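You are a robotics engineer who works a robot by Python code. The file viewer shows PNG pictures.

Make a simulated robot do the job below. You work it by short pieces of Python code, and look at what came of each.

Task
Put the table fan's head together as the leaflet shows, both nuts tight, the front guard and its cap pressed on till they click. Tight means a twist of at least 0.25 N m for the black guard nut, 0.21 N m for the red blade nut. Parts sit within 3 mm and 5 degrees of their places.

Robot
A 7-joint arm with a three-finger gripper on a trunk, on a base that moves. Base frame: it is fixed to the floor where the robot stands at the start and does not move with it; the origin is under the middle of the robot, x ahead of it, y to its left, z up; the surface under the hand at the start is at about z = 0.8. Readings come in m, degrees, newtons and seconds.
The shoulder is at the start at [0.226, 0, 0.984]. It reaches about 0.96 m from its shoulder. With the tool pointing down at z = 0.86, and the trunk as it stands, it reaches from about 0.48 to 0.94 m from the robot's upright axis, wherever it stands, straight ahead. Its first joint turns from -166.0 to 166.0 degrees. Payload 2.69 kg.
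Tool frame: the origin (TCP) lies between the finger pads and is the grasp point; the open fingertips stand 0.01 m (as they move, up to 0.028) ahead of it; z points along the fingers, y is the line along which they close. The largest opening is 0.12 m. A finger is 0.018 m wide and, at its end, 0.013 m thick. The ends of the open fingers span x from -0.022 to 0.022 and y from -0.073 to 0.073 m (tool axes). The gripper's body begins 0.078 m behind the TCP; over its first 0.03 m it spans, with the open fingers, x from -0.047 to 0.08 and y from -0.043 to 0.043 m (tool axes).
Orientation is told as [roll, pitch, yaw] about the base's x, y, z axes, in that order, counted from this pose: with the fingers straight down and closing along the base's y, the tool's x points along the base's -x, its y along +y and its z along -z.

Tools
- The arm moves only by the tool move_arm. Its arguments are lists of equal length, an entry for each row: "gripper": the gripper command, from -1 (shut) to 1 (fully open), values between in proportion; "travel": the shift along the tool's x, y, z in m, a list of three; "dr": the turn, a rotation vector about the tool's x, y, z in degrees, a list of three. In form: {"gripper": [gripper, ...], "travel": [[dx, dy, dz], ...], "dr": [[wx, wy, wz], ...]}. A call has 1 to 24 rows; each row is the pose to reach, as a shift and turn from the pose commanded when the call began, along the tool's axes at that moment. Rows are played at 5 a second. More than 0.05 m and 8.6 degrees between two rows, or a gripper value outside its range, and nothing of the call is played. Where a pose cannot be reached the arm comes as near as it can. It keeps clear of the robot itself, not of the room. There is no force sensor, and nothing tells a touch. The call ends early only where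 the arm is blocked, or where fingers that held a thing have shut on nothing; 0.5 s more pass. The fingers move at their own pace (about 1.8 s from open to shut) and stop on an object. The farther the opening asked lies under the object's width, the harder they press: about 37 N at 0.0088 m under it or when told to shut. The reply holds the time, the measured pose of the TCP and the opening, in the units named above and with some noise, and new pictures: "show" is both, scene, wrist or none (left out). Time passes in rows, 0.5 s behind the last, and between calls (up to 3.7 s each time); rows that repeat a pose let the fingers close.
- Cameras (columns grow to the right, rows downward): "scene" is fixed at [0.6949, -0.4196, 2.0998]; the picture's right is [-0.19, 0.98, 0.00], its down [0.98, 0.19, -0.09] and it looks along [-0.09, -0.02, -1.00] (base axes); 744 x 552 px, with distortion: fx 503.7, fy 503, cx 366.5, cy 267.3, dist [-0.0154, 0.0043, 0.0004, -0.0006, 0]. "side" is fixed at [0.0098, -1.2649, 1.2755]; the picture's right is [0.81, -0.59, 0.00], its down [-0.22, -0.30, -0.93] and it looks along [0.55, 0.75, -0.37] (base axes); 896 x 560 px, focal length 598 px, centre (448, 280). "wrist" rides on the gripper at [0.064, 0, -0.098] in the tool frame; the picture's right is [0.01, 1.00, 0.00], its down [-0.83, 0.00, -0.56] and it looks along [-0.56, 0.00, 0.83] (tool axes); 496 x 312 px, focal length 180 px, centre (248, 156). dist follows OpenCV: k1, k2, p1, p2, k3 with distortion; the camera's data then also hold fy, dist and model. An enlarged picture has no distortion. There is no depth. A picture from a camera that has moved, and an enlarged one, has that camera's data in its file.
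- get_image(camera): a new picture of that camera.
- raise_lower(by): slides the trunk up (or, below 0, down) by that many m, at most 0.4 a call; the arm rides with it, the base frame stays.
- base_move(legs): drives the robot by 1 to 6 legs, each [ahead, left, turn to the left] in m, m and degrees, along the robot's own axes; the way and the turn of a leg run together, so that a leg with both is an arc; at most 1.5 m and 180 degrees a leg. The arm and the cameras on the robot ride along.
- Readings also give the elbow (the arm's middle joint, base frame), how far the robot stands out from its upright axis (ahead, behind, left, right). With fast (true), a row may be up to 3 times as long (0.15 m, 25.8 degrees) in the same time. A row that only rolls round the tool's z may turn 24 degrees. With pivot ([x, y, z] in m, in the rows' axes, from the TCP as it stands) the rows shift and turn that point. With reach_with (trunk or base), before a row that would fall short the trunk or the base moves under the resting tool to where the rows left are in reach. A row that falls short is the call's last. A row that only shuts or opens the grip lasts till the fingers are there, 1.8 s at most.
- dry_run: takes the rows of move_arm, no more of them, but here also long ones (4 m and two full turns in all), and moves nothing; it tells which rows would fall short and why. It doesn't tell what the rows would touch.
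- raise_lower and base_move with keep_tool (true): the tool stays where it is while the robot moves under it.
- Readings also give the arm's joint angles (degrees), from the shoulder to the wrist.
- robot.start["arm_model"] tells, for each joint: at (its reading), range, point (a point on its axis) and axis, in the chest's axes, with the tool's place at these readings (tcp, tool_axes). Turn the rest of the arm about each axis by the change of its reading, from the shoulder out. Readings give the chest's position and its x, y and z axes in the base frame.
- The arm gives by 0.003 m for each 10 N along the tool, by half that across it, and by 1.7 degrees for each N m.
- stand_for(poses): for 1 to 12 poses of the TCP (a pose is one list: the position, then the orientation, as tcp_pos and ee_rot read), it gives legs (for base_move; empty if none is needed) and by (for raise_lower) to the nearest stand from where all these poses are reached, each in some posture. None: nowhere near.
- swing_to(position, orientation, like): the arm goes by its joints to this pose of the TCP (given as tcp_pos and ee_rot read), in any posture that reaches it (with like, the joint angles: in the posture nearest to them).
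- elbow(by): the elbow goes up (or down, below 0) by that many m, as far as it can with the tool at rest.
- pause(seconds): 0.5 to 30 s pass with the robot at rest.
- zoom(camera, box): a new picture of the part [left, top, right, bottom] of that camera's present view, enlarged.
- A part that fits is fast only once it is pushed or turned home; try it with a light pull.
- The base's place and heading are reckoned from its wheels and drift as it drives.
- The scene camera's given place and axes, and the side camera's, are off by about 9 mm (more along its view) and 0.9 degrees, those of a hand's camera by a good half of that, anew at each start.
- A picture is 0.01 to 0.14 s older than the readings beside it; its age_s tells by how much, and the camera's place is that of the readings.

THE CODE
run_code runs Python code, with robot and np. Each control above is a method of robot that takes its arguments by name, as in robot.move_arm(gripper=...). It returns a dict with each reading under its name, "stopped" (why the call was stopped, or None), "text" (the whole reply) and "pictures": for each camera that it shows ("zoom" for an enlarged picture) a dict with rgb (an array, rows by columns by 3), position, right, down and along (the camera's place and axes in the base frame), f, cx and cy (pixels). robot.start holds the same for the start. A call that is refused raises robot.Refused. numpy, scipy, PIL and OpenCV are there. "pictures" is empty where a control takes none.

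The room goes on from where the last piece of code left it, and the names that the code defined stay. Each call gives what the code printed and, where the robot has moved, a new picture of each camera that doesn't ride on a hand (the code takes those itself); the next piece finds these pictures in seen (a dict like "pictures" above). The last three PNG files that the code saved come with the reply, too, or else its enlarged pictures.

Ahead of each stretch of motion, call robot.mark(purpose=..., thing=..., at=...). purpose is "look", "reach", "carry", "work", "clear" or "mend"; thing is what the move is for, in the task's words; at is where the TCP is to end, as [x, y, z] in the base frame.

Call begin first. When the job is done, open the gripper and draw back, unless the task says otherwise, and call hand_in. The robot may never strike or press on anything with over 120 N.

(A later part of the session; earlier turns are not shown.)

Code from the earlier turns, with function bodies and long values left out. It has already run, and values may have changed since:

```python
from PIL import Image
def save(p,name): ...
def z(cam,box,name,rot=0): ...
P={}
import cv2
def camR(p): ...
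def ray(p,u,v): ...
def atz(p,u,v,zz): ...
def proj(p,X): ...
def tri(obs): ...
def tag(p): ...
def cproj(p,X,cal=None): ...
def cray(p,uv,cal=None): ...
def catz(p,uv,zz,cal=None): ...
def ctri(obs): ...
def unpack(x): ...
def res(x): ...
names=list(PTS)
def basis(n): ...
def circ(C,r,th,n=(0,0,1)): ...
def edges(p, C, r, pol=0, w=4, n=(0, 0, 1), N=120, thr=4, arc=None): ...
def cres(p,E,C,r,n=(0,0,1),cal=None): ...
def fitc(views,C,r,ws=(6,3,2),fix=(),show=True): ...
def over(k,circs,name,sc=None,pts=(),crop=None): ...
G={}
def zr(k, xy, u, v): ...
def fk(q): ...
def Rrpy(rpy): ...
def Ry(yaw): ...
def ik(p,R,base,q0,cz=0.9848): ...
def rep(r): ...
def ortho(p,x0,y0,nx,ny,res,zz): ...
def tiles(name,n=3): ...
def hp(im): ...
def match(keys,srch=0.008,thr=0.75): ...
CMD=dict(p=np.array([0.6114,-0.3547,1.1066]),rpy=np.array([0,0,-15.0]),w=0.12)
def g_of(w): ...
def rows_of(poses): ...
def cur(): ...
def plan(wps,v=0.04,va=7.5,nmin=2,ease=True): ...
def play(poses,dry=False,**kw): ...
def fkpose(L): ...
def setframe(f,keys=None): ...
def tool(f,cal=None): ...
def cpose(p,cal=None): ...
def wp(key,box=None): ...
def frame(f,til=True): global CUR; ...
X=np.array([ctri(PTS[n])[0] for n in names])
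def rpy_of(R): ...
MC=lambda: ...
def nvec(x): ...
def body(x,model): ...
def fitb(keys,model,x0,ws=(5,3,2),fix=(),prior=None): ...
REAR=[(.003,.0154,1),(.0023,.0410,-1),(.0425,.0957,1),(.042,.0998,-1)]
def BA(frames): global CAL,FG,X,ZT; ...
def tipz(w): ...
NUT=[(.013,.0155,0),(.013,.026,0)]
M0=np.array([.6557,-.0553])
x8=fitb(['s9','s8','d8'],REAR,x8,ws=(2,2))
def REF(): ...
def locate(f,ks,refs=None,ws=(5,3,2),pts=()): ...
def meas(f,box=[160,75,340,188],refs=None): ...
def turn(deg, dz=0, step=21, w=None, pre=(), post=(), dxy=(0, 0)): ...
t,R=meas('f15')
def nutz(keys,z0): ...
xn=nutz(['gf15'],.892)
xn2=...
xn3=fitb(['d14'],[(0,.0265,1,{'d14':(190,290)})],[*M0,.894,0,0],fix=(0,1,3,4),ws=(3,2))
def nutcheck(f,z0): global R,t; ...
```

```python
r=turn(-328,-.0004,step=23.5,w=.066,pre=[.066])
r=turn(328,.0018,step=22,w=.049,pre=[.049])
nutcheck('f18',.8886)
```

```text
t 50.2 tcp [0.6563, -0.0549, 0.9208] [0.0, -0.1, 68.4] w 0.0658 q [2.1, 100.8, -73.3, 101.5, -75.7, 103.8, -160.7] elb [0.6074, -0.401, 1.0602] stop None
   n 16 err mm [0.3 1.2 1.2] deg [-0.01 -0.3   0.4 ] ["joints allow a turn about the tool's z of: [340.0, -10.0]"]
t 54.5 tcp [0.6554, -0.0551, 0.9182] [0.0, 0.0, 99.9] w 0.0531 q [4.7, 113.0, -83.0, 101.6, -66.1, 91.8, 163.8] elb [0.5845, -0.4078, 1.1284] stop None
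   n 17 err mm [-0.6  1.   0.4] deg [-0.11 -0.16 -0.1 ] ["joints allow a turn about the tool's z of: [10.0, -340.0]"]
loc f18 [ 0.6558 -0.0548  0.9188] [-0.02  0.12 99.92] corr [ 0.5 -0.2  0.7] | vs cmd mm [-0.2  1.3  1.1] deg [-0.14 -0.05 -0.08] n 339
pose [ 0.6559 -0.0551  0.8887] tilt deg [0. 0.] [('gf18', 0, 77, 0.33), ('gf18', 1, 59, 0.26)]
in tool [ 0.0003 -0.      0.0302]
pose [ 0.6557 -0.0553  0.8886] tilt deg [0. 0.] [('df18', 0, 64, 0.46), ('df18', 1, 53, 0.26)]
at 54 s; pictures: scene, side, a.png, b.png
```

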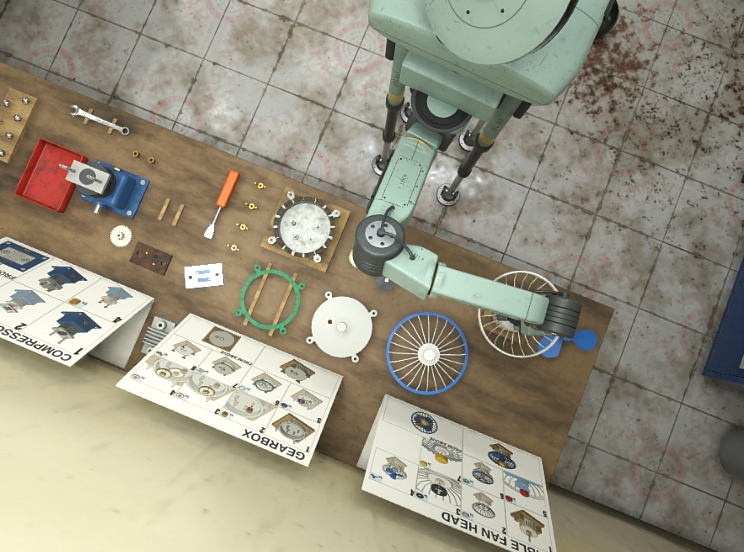

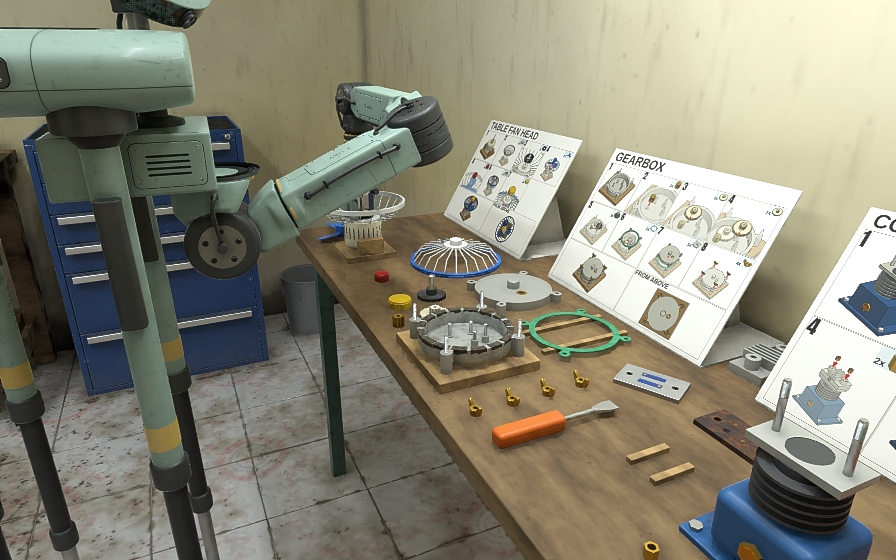

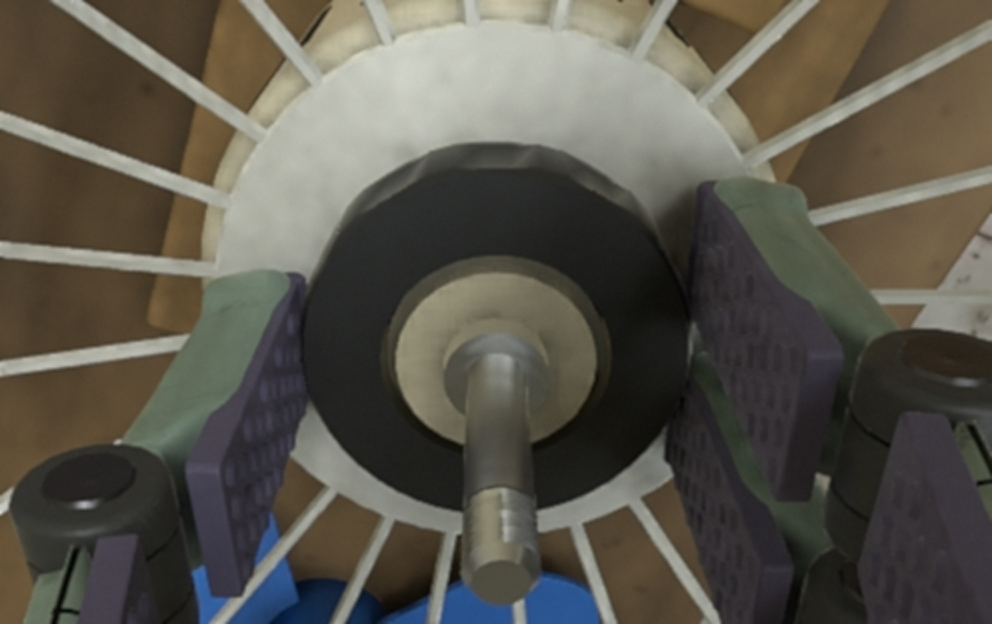

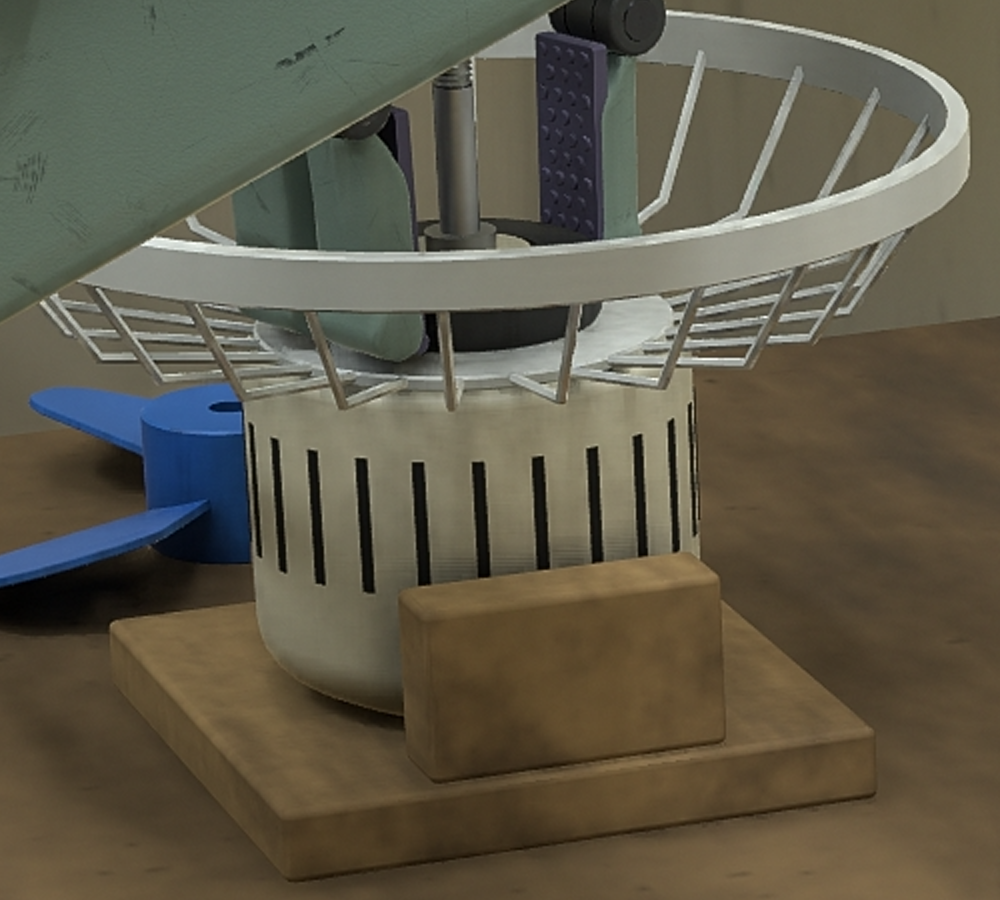

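```python
r=turn(-300,0,step=23.5,w=.066,pre=[.066])
r=turn(100,.0005,step=15,w=.049,pre=[.049])
nutcheck('f19',.888)
```

```text
t 58.5 tcp [0.6559, -0.0564, 0.918] [0.0, 0.0, 40.0] w 0.0663 q [3.0, 103.9, -76.0, 101.5, -73.3, 100.5, -133.3] elb [0.6042, -0.403, 1.0762] stop None
   n 15 err mm [-0.1 -0.3  0.2] deg [ 0.08 -0.18  0.  ] ["joints allow a turn about the tool's z of: [310.0, -40.0]"]
t 61.1 tcp [0.6553, -0.0556, 0.9185] [0.1, 0.1, -60.0] w 0.0529 q [4.7, 111.9, -82.2, 101.7, -67.0, 92.7, -36.0] elb [0.5864, -0.4045, 1.1229] stop None
   n 9 err mm [-0.7  0.5  1.2] deg [ 0.26  0.21 -0.  ] ["joints allow a turn about the tool's z of: [210.0, -140.0]"]
loc f19 [ 0.6561 -0.0554  0.9181] [  0.08   0.14 -59.9 ] corr [ 0.8  0.4 -0.7] | vs cmd mm [0.1 0.7 0.8] deg [0.25 0.26 0.1 ] n 339
pose [ 0.6558 -0.0548  0.8881] tilt deg [0. 0.] [('gf19', 0, 86, 0.21), ('gf19', 1, 67, 0.3)]
in tool [ 0.0006 -0.0001  0.03  ]
pose [ 0.6557 -0.0553  0.8882] tilt deg [0. 0.] [('df19', 0, 74, 0.62), ('df19', 1, 40, 0.19)]
at 61 s; pictures: scene, side, a.png, b.png
```

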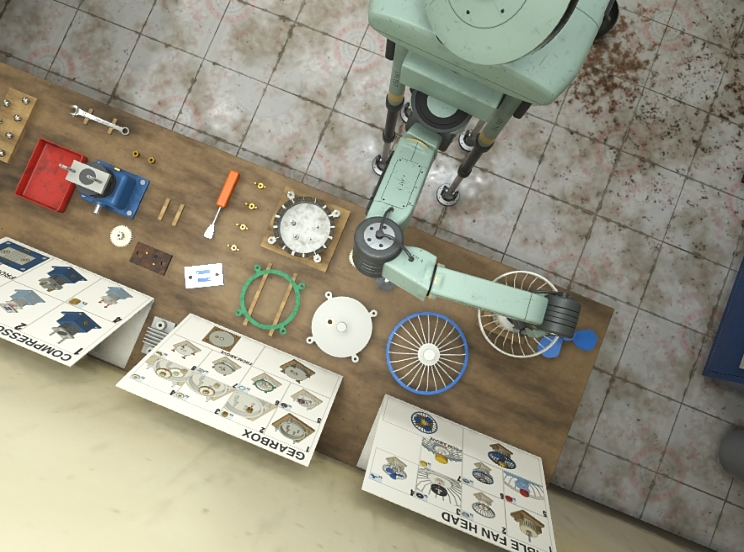

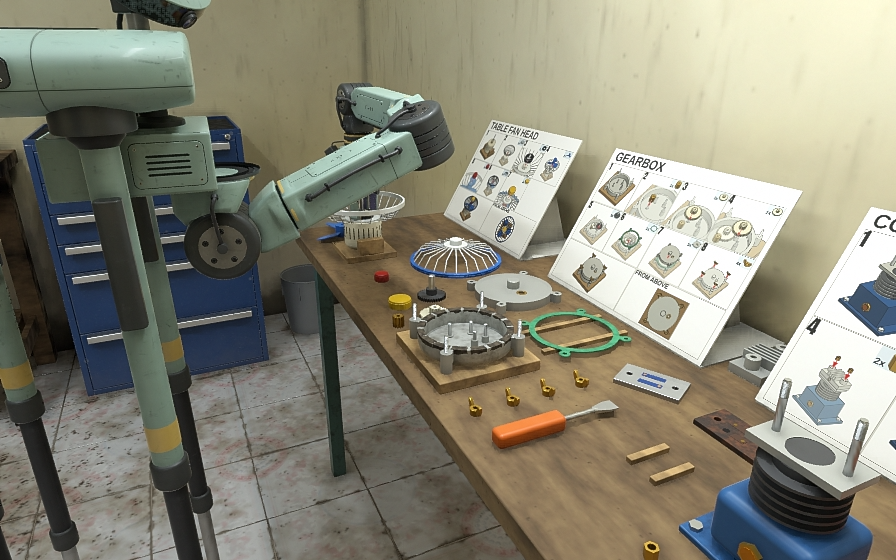

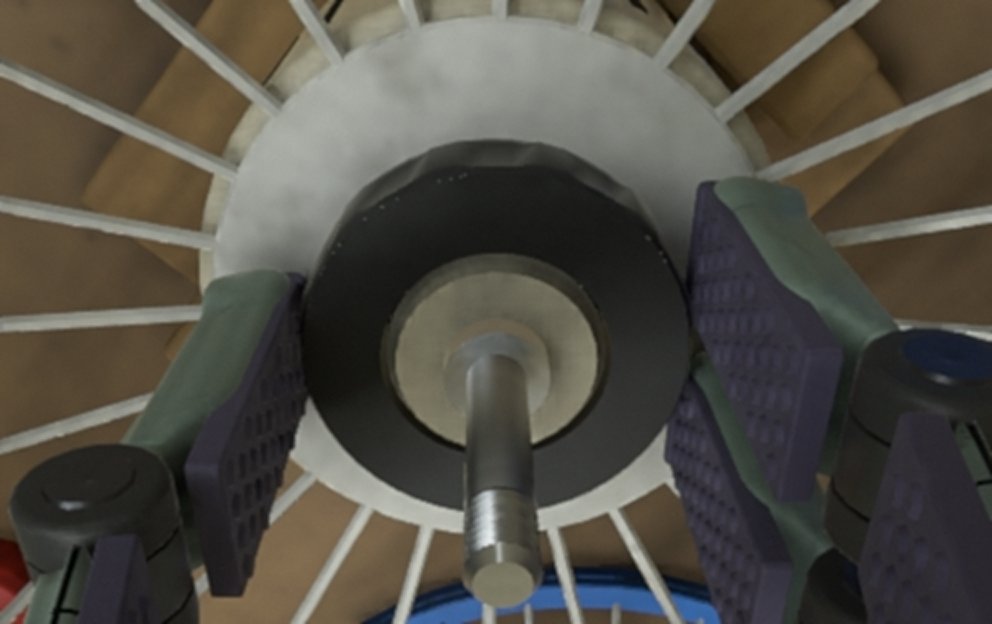

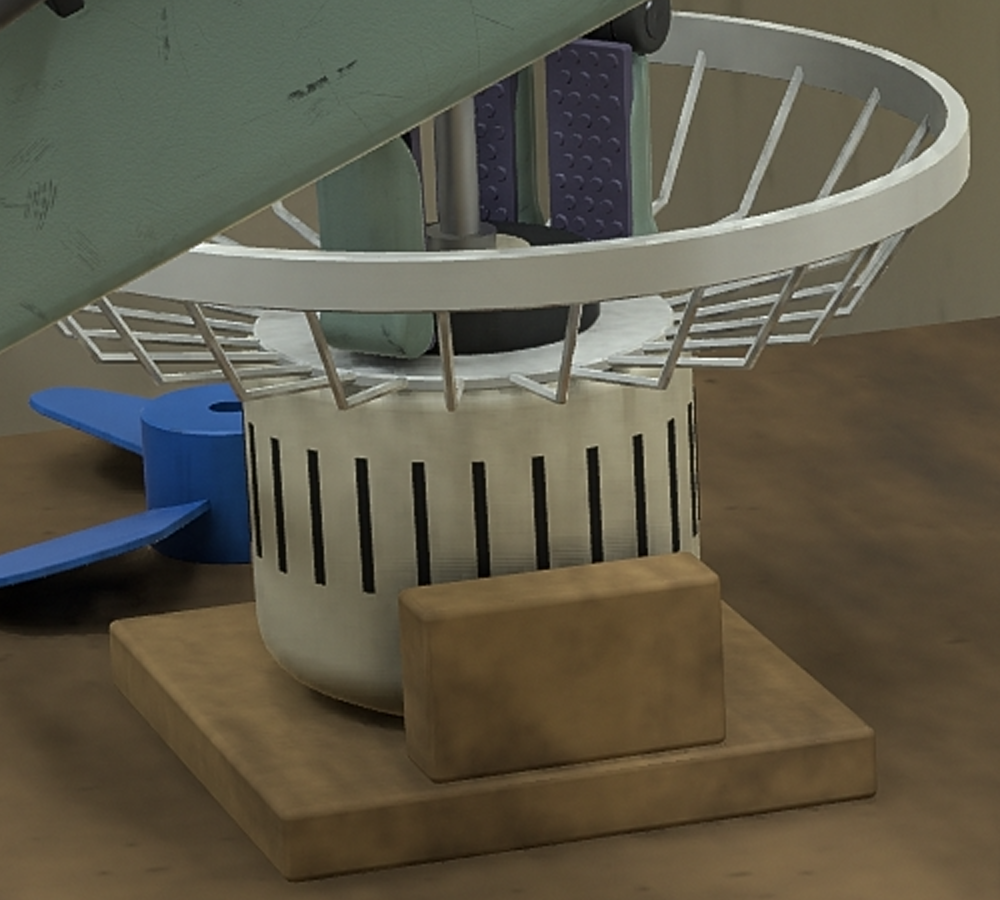

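```python
r=turn(25,.0001,step=8)
nutcheck('f20',.888)
```

```text
t 62.4 tcp [0.6543, -0.056, 0.9176] [0.0, -0.1, -84.4] w 0.0529 q [4.8, 111.7, -82.0, 101.8, -67.2, 92.9, -11.4] elb [0.5884, -0.4094, 1.1202] stop None
   n 5 err mm [-1.7  0.1  0.4] deg [0.1  0.07 0.6 ] ["joints allow a turn about the tool's z of: [180.0, -160.0]"]
loc f20 [ 0.6556 -0.0563  0.9181] [  0.05   0.02 -84.41] corr [ 0.1 -0.2  0.1] | vs cmd mm [-0.4 -0.2  0.9] deg [0.15 0.19 0.59] n 322
pose [ 0.6559 -0.0548  0.888 ] tilt deg [0. 0.] [('gf20', 0, 86, 0.2), ('gf20', 1, 78, 0.19)]
in tool [0.0015 0.0004 0.0301]
pose [ 0.6557 -0.0553  0.8881] tilt deg [0. 0.] [('df20', 0, 104, 0.71), ('df20', 1, 84, 0.22)]
at 62 s; pictures: scene, side, a.png, b.png
```

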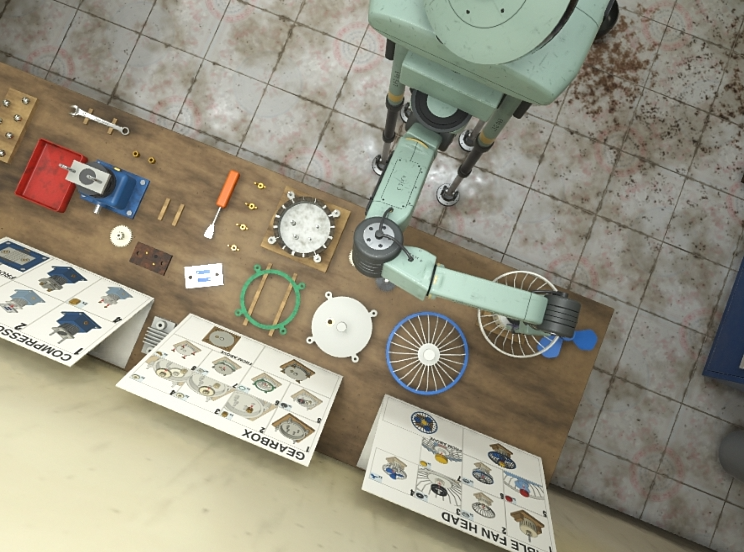

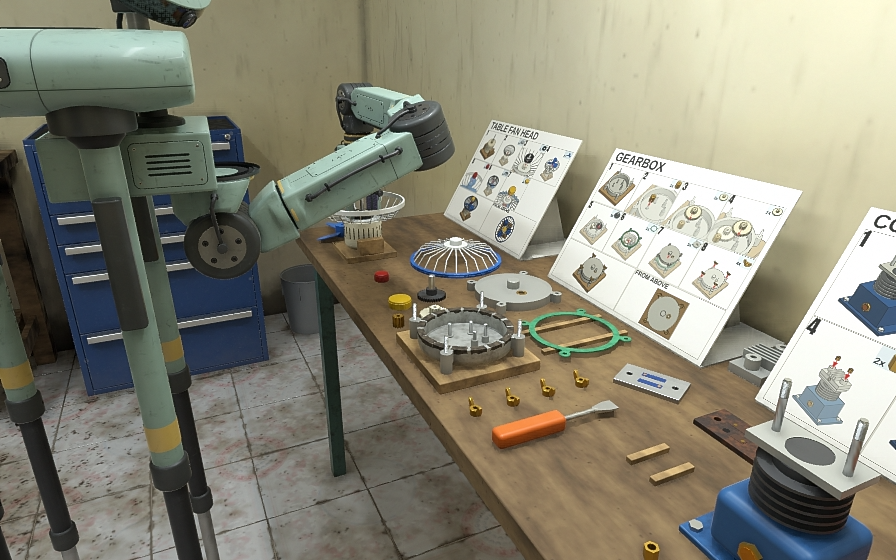

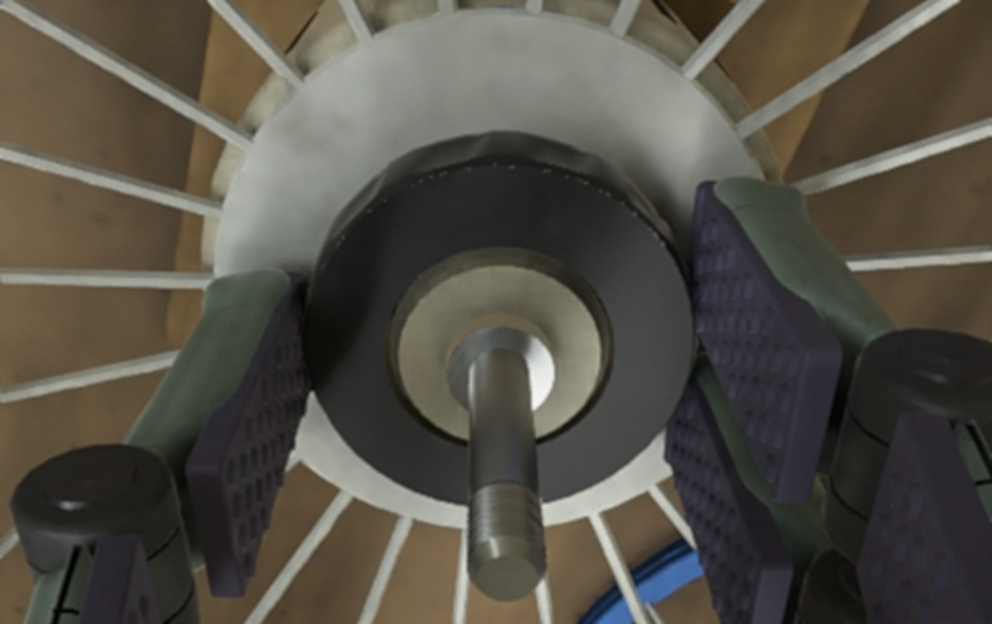

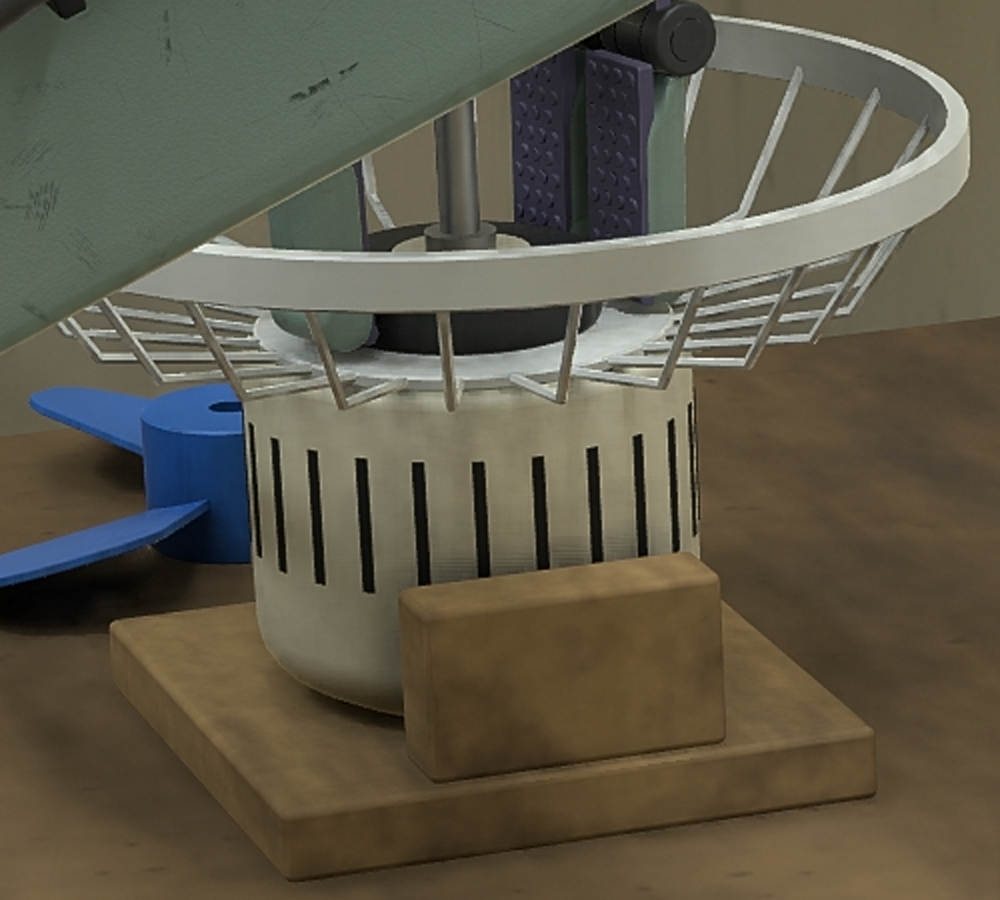

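```python
r=turn(13,0,step=5,w=.0458,pre=[.0458])
nutcheck('f21',.888)
```

```text
t 64.1 tcp [0.6549, -0.0534, 0.918] [-0.2, 0.4, -97.1] w 0.0529 q [4.4, 109.8, -80.5, 101.6, -68.4, 94.4, 1.9] elb [0.5931, -0.4087, 1.1118] stop None
   n 5 err mm [-1.1  2.7  0.8] deg [-0.14  0.59  0.9 ] ["joints allow a turn about the tool's z of: [170.0, -180.0]"]
loc f21 [ 0.6555 -0.0542  0.9182] [ -0.2    0.41 -97.04] corr [ 0.6 -0.5 -0. ] | vs cmd mm [-0.5  1.9  1.1] deg [-0.14  0.6   0.96] n 336
pose [ 0.6559 -0.0548  0.888 ] tilt deg [0. 0.] [('gf21', 0, 72, 0.15), ('gf21', 1, 91, 0.21)]
in tool [-0.0008  0.0005  0.0302]
pose [ 0.6557 -0.0553  0.8881] tilt deg [0. 0.] [('df21', 0, 103, 0.74), ('df21', 1, 95, 0.19)]
at 64 s; pictures: scene, side, a.png, b.png
```

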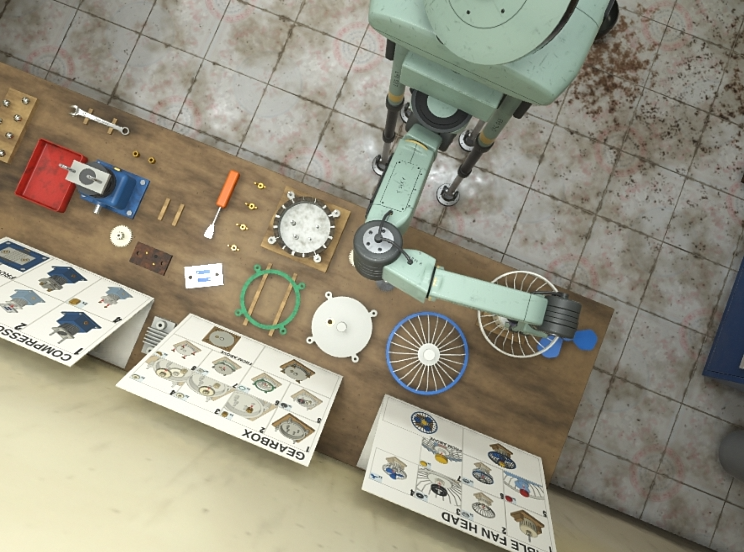

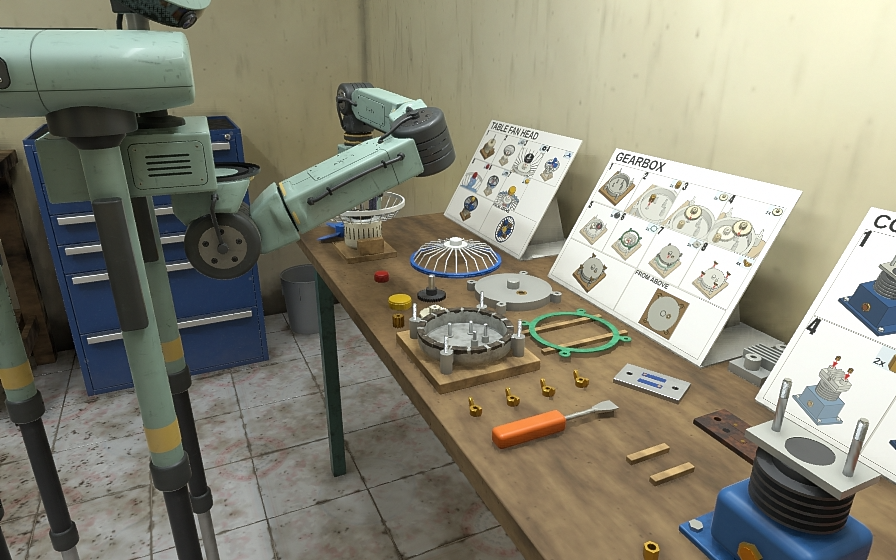

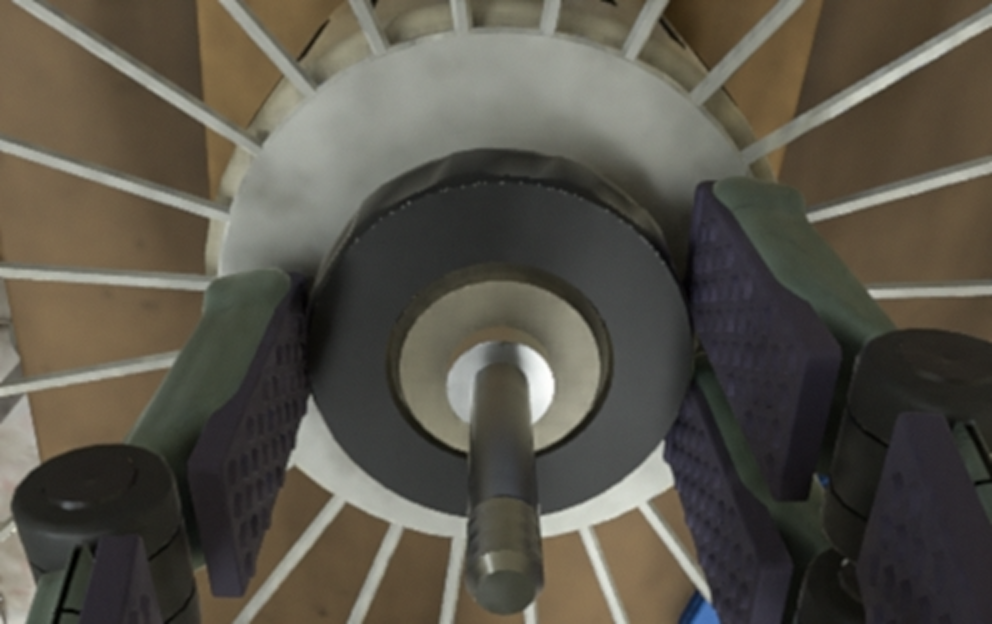

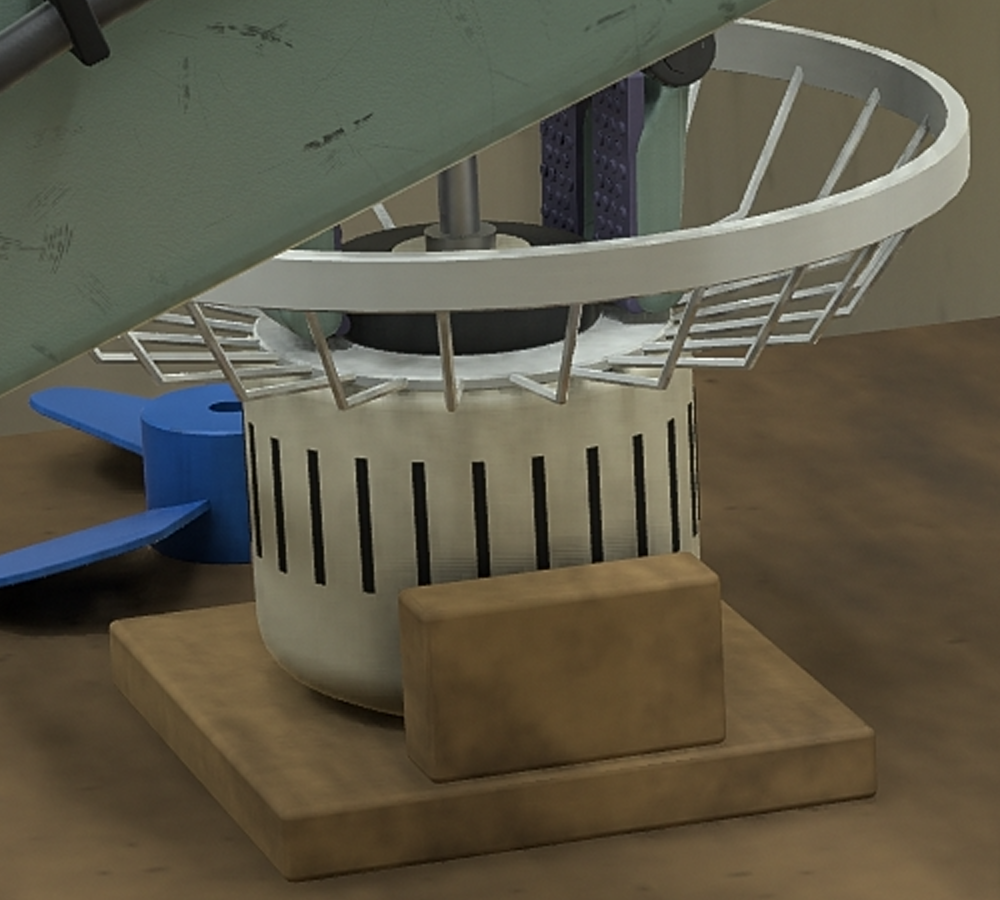

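```python
B0=X[names.index('blade')].copy()
G['hub']=fitc([('m_s',0),('w1',0),('m_d',0,(60,230))],B0,.019,ws=(3,2))
G['bore']=fitc([('m_s',1),('s9',1),('m_d',1,(60,230))],B0,.0043,ws=(2,2))
def oncyl(k,uv,C,r_):
    o,d=cray(P[k],uv);d=d[0];a=d[:2]@d[:2];b=2*(o[:2]-C[:2])@d[:2];c=((o[:2]-C[:2])**2).sum()-r_**2
    Xc=o+d*(-b-np.sqrt(b*b-4*a*c))/(2*a); return Xc,np.degrees(np.arctan2(*(Xc[:2]-C[:2])[::-1]))
print(oncyl('m_d',[187,309],G['hub'],.019),oncyl('m_d',[165,325],G['hub'],.019))
print(oncyl('df21',[200+207/2,60+502/2],G['hub'],.019))
im,ok=ortho(P['m_s'],.55,-.17,1000,1500,.00025,.815)
def o2(X): return (int((X[1]+.17)/.00025),int((X[0]-.55)/.00025))
cv2.circle(im,o2(M0),400,(255,0,255),1)
def foot(im,C,yaw,w):
    Rr=Ry(yaw)
    for (xa,xb,ya,yb) in[(-.009,.009,-w/2-.013,-w/2),(.004,.022,w/2,w/2+.013),(-.022,-.004,w/2,w/2+.013),(-.047,.08,-.043,.043)]:
        pts=np.array([o2(np.r_[C[:2],0]+Rr@[a,b,0]) for a,b in[(xa,ya),(xa,yb),(xb,yb),(xb,ya)]]); cv2.polylines(im,[pts],True,(0,255,0),1)
foot(im,G['hub'],-98,.05)
Image.fromarray(im).save('a.png')
over('m_d',[],'b.png',sc=4,crop=(30,230,230,380))
```

```text
[0.6788 0.0968 0.8298 0.0189] [(120, 0.15), (120, 0.08), (97, 0.61)]
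[0.6789 0.097  0.8302 0.0043] [(120, 0.04), (120, 0.04), (120, 0.06)]
(array([0.6654, 0.0834, 0.814 ]), np.float64(-135.05073089959376)) (array([0.6599, 0.0949, 0.8048]), np.float64(-174.05892070697277))
(array([0.6654, 0.0833, 0.8145]), np.float64(-134.74980439497747))
at 64 s; pictures: a.png, b.png
```

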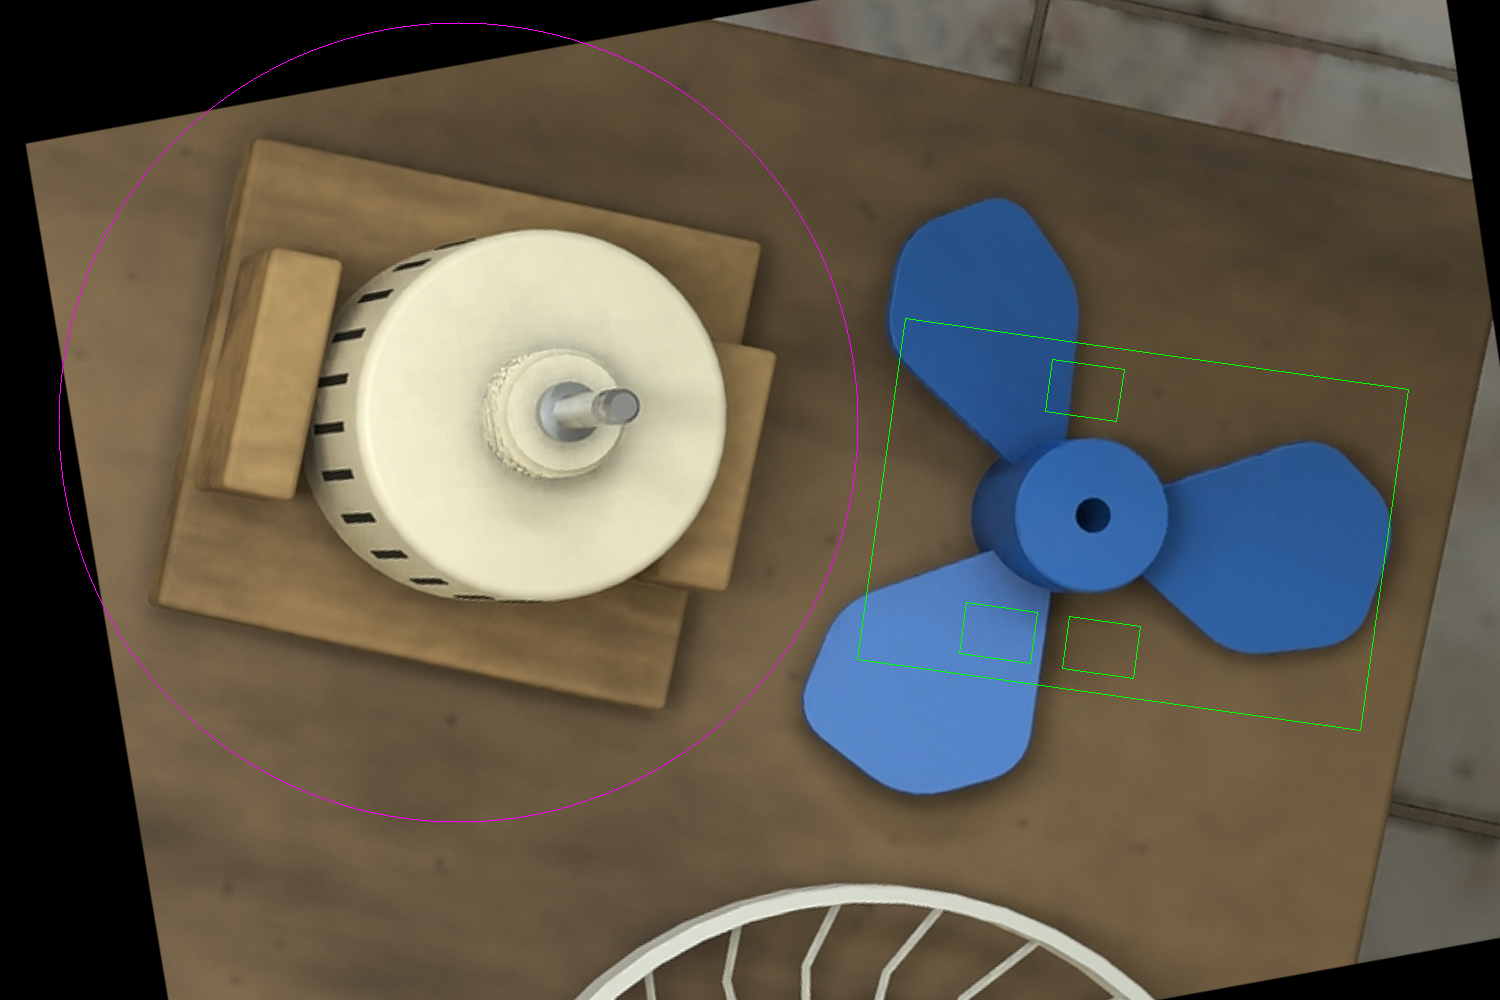

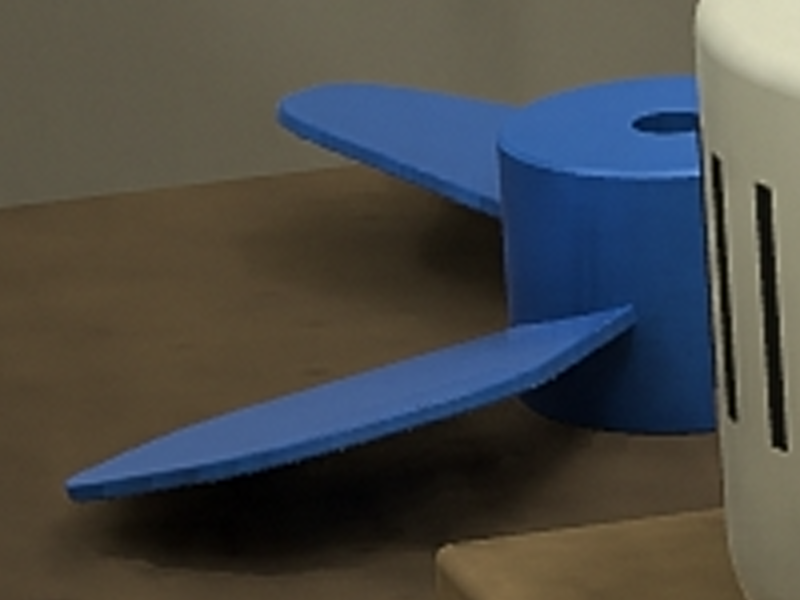

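```python
OFF=np.array([-.0002,.0010,.0004])
c=cur(); CMD['rpy'][2]=(CMD['rpy'][2]+180)%360-180; c=cur(); print(c)
B0=np.r_[G['hub'][:2],.830]
robot.mark(purpose='clear',thing='black guard nut',at=[M0[0],M0[1]+.01,0.97])
ps=[np.r_[c[:6],.066]]; CMD['w']=.066
allp=plan([[c[0],c[1]+.002,.955,0,0,-98,.066],[c[0]+.008,c[1]+.055,.99,0,0,-98,.06],[B0[0],B0[1]-.012,.975,0,0,-98,.054],[B0[0]-OFF[0],B0[1]-OFF[1],.93,0,0,-98,.052],[B0[0]-OFF[0],B0[1]-OFF[1],.885,0,0,-98,.052]],v=.032)
print(allp[:,:3])
r=play(ps+list(allp[:3]))
robot.mark(purpose='reach',thing='blade',at=[B0[0],B0[1],0.8473])
r=play(allp[3:])
frame('f22')
wp('g22',[160,65,340,178])
t,R=tool('f22'); print(t,rpy_of(R))
HUB=[(.030,.0189,0),(.030,.0043,1)]
xb=fitb(['g22'],HUB,[*B0[:2],.800,0,0],fix=(2,3,4))
over('g22',body(xb,HUB),'a.png'); over('w',body(x8,REAR),'b.png')
```

```text
[  0.656   -0.0561   0.9172  -0.0585  -0.1913 -97.9999   0.0458]
[[ 0.656  -0.0559  0.9301]
 [ 0.656  -0.0536  0.9572]
 [ 0.6591 -0.0323  0.9793]
 [ 0.6637 -0.0033  0.9899]
 [ 0.6691  0.0277  0.9884]
 [ 0.6749  0.0584  0.9841]
 [ 0.6789  0.0867  0.9726]
 [ 0.679   0.095   0.9424]
 [ 0.679   0.0958  0.912 ]
 [ 0.679   0.0958  0.8929]
 [ 0.679   0.0958  0.885 ]]
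t 65.7 tcp [0.6578, -0.0309, 0.9814] [0.0, -0.1, -98.2] w 0.0629 q [-0.7, 114.6, -78.0, 92.5, -64.3, 99.9, 1.2] elb [0.5845, -0.3777, 1.139] stop None
   n 4 err mm [-1.3  1.4  2.1] deg [ 0.  -0.1 -0.2] chest z 0.9834
t 67.8 tcp [0.6798, 0.0975, 0.885] [0.0, 0.0, -97.7] w 0.0521 q [-21.9, 107.1, -90.8, 75.2, -73.2, 93.5, 0.3] elb [0.5998, -0.2558, 1.0877] stop None
   n 8 err mm [0.8 1.7 0. ] deg [0.  0.  0.3] chest z 0.9834
matched 13 [-0.4403  0.4652] [0.1467 0.1273]
[0.6794 0.0973 0.8854] [ -0.0011   0.0448 -97.7549]
pose [0.6785 0.0974 0.8   ] tilt deg [0. 0.] [('g22', 0, 77, 0.84), ('g22', 1, 120, 0.46)]
at 68 s; pictures: scene, side, a.png, b.png
```

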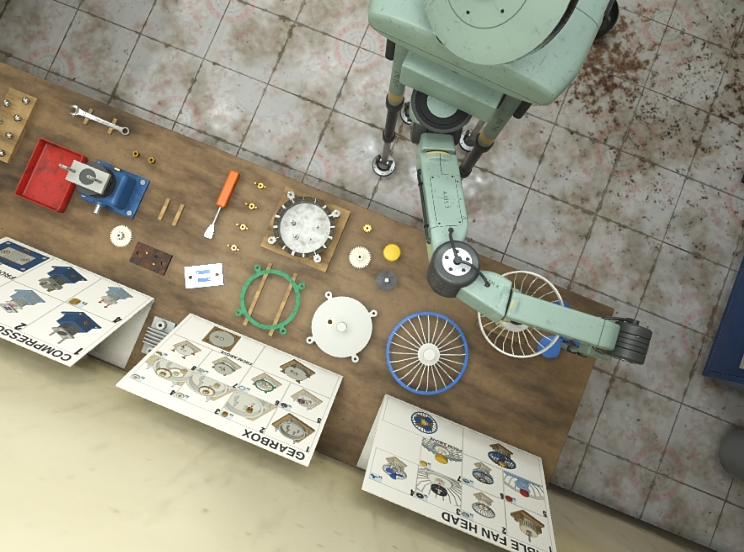

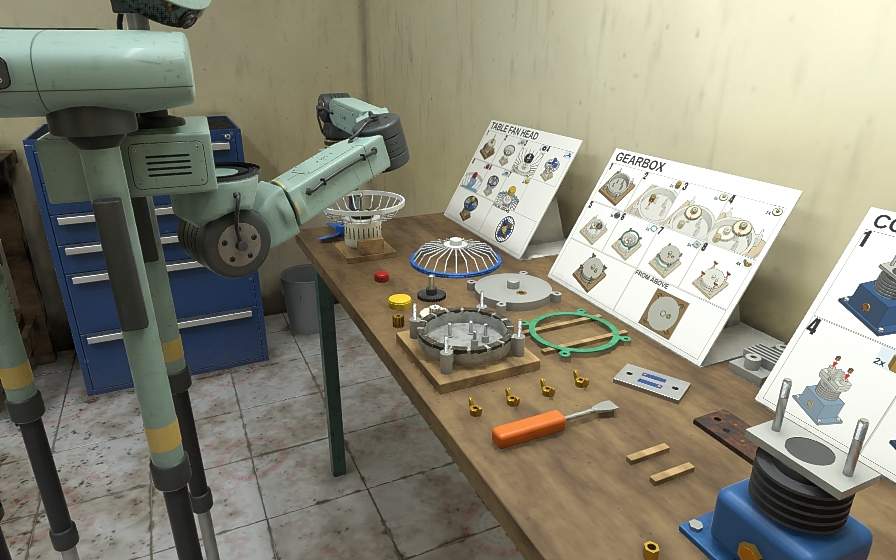

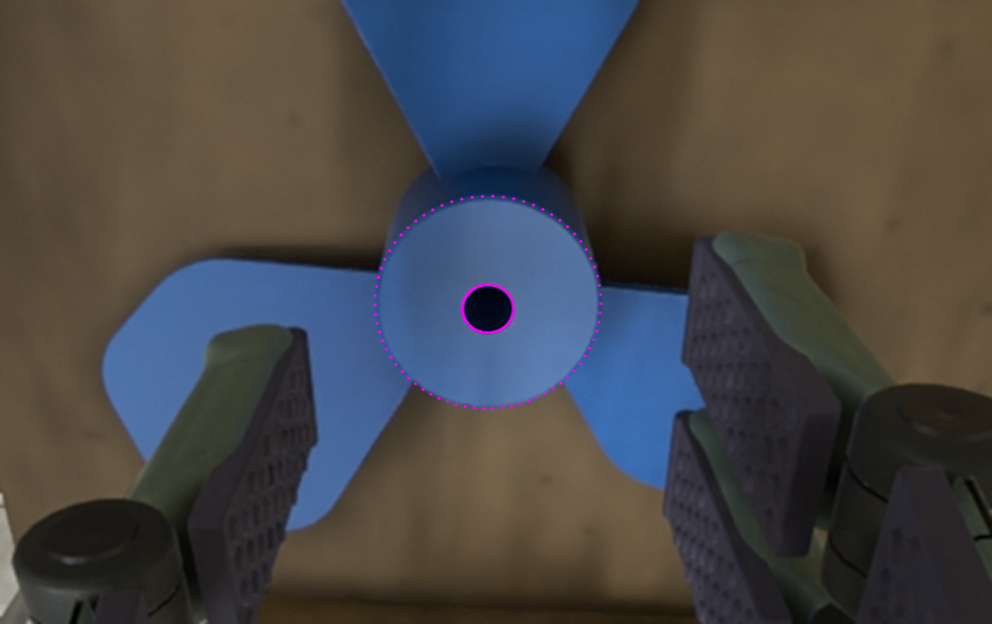

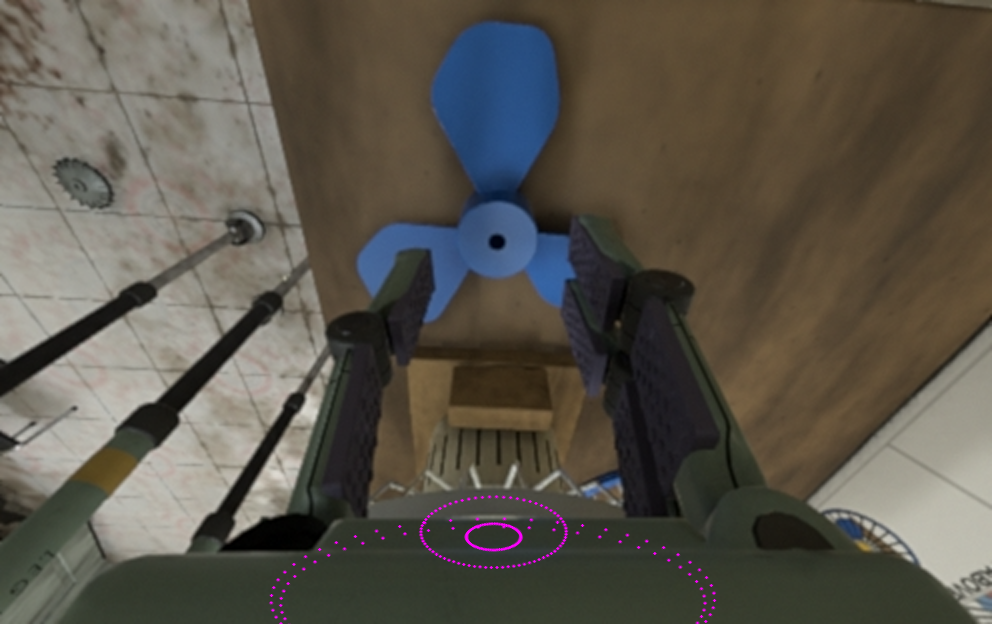

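```python
c=cur(); g=c.copy(); g[:3]+=np.r_[xb[:2],.8473]-t+[-.0002,0,0]; g[6]=.048
r=play(list(plan([g],v=.02))+[np.r_[g[:6],.032]])
frame('f23',False)
wp('g23',[185,90,315,172])
t,R=tool('f23'); print(t,rpy_of(R))
HUB=[(.030,.0185,0),(.030,.0043,1)]
xb=fitb(['g23'],HUB[1:],[*B0[:2],.800,0,0],fix=(2,3,4),ws=(7,4,2)); print('in tool',R.T@(xb[:3]-t))
over('g23',body(xb,HUB),'a.png'); over('w',[],'b.png')
```

```text
t 69.7 tcp [0.6779, 0.0969, 0.8489] [0.0, 0.0, -97.7] w 0.0375 q [-21.1, 104.5, -92.8, 77.8, -75.2, 90.4, 1.5] elb [0.6064, -0.2569, 1.072] stop None
   n 5 err mm [-0.  1.  2.] deg [0.  0.  0.3] chest z 0.9834
[0.6778 0.0964 0.8484] [  0.0254  -0.0079 -97.7898]
pose [0.6782 0.0971 0.8   ] tilt deg [0. 0.] [('g23', 0, 120, 0.14)]
in tool [0.0008 0.0003 0.0484]
at 70 s; pictures: scene, side, a.png, b.png
```

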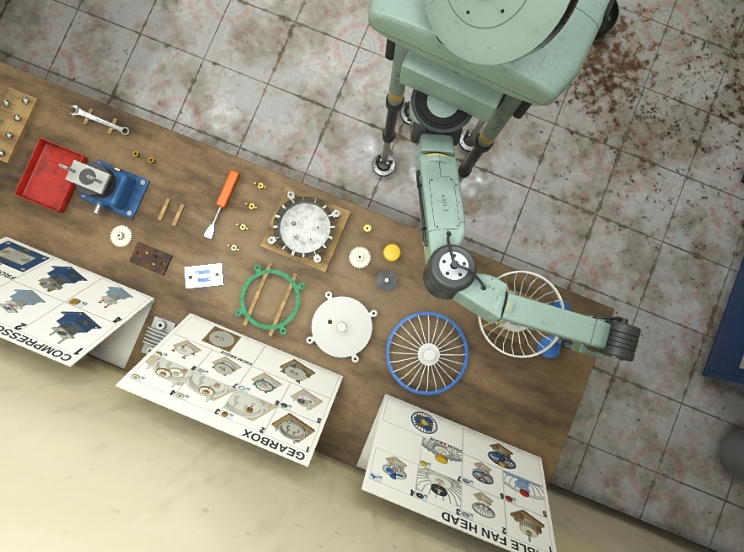

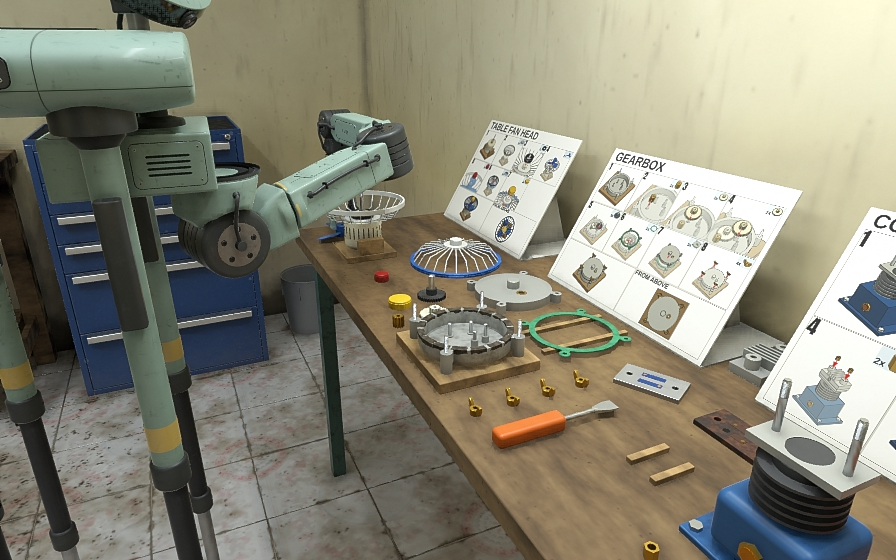

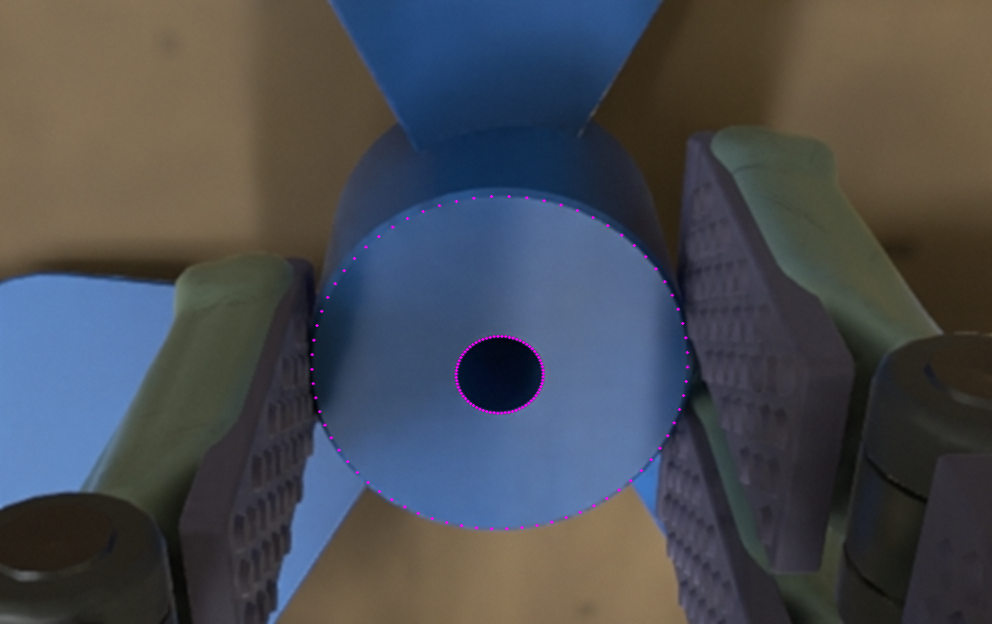

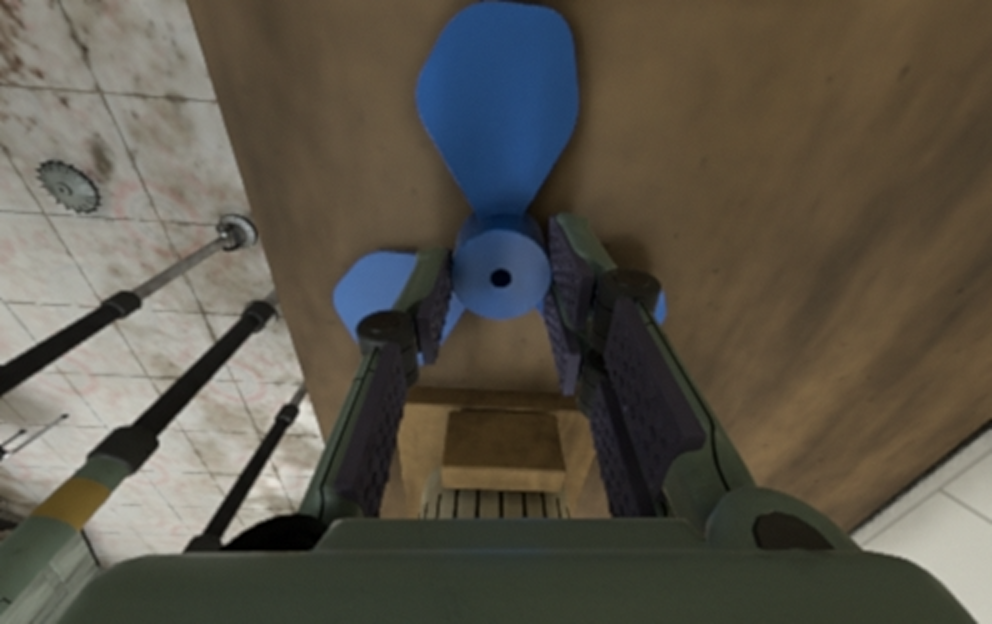

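```python
MA=np.array([.6559,-.0549])
c=cur(); w=.032
e=np.r_[MA,.952]-Ry(-98)@[.0008,.0003,.0484]-OFF
ps=plan([[c[0],c[1]+.008,.90,0,0,-98,w],[c[0],c[1]+.006,.985,0,0,-98,w],[c[0]-.008,c[1]-.045,1.022,0,0,-98,w],[e[0],e[1]+.02,1.018,0,0,-98,w],[*e,0,0,-98,w]],v=.032)
robot.mark(purpose='carry',thing='blade',at=[MA[0],MA[1],0.954])
r=play(ps)
t,R=meas('f24',box=[185,90,315,172])
xb=fitb(['gf24'],HUB[1:],[*(t+R@[.0008,.0003,.0484]),0,0],fix=(2,3,4),ws=(7,4,2)); print('in tool',R.T@(xb[:3]+[0,0,.03]-t))
xb2=fitb(['gf24'],HUB,xb,ws=(3,2))
over('gf24',body(xb,HUB),'a.png'); over('w',body(x8,REAR),'b.png')
P['d24']=z('side',[290,150,440,244],'c.png')
```

```text
t 72.5 tcp [0.6551, -0.0558, 0.9991] [0.0, 0.0, -97.7] w 0.0375 q [3.3, 115.7, -75.1, 94.2, -62.7, 101.5, 0.0] elb [0.5759, -0.3984, 1.1465] stop None
   n 12 err mm [-0.6  0.9 -0.9] deg [0.  0.  0.3] chest z 0.9834
loc f24 [ 0.6557 -0.0565  1.0001] [  0.02   0.05 -97.75] corr [ 0.1 -0.1  0.2] | vs cmd mm [0.  0.2 0.1] deg [0.02 0.05 0.25] n 441
pose [ 0.6562 -0.0557  0.9517] tilt deg [0. 0.] [('gf24', 0, 120, 0.15)]
in tool [0.0008 0.0003 0.0184]
pose [ 0.6558 -0.0561  0.9515] tilt deg [0.7  0.43] [('gf24', 0, 104, 0.25), ('gf24', 1, 120, 0.15)]
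at 73 s; pictures: scene, side, a.png, b.png, c.png
```

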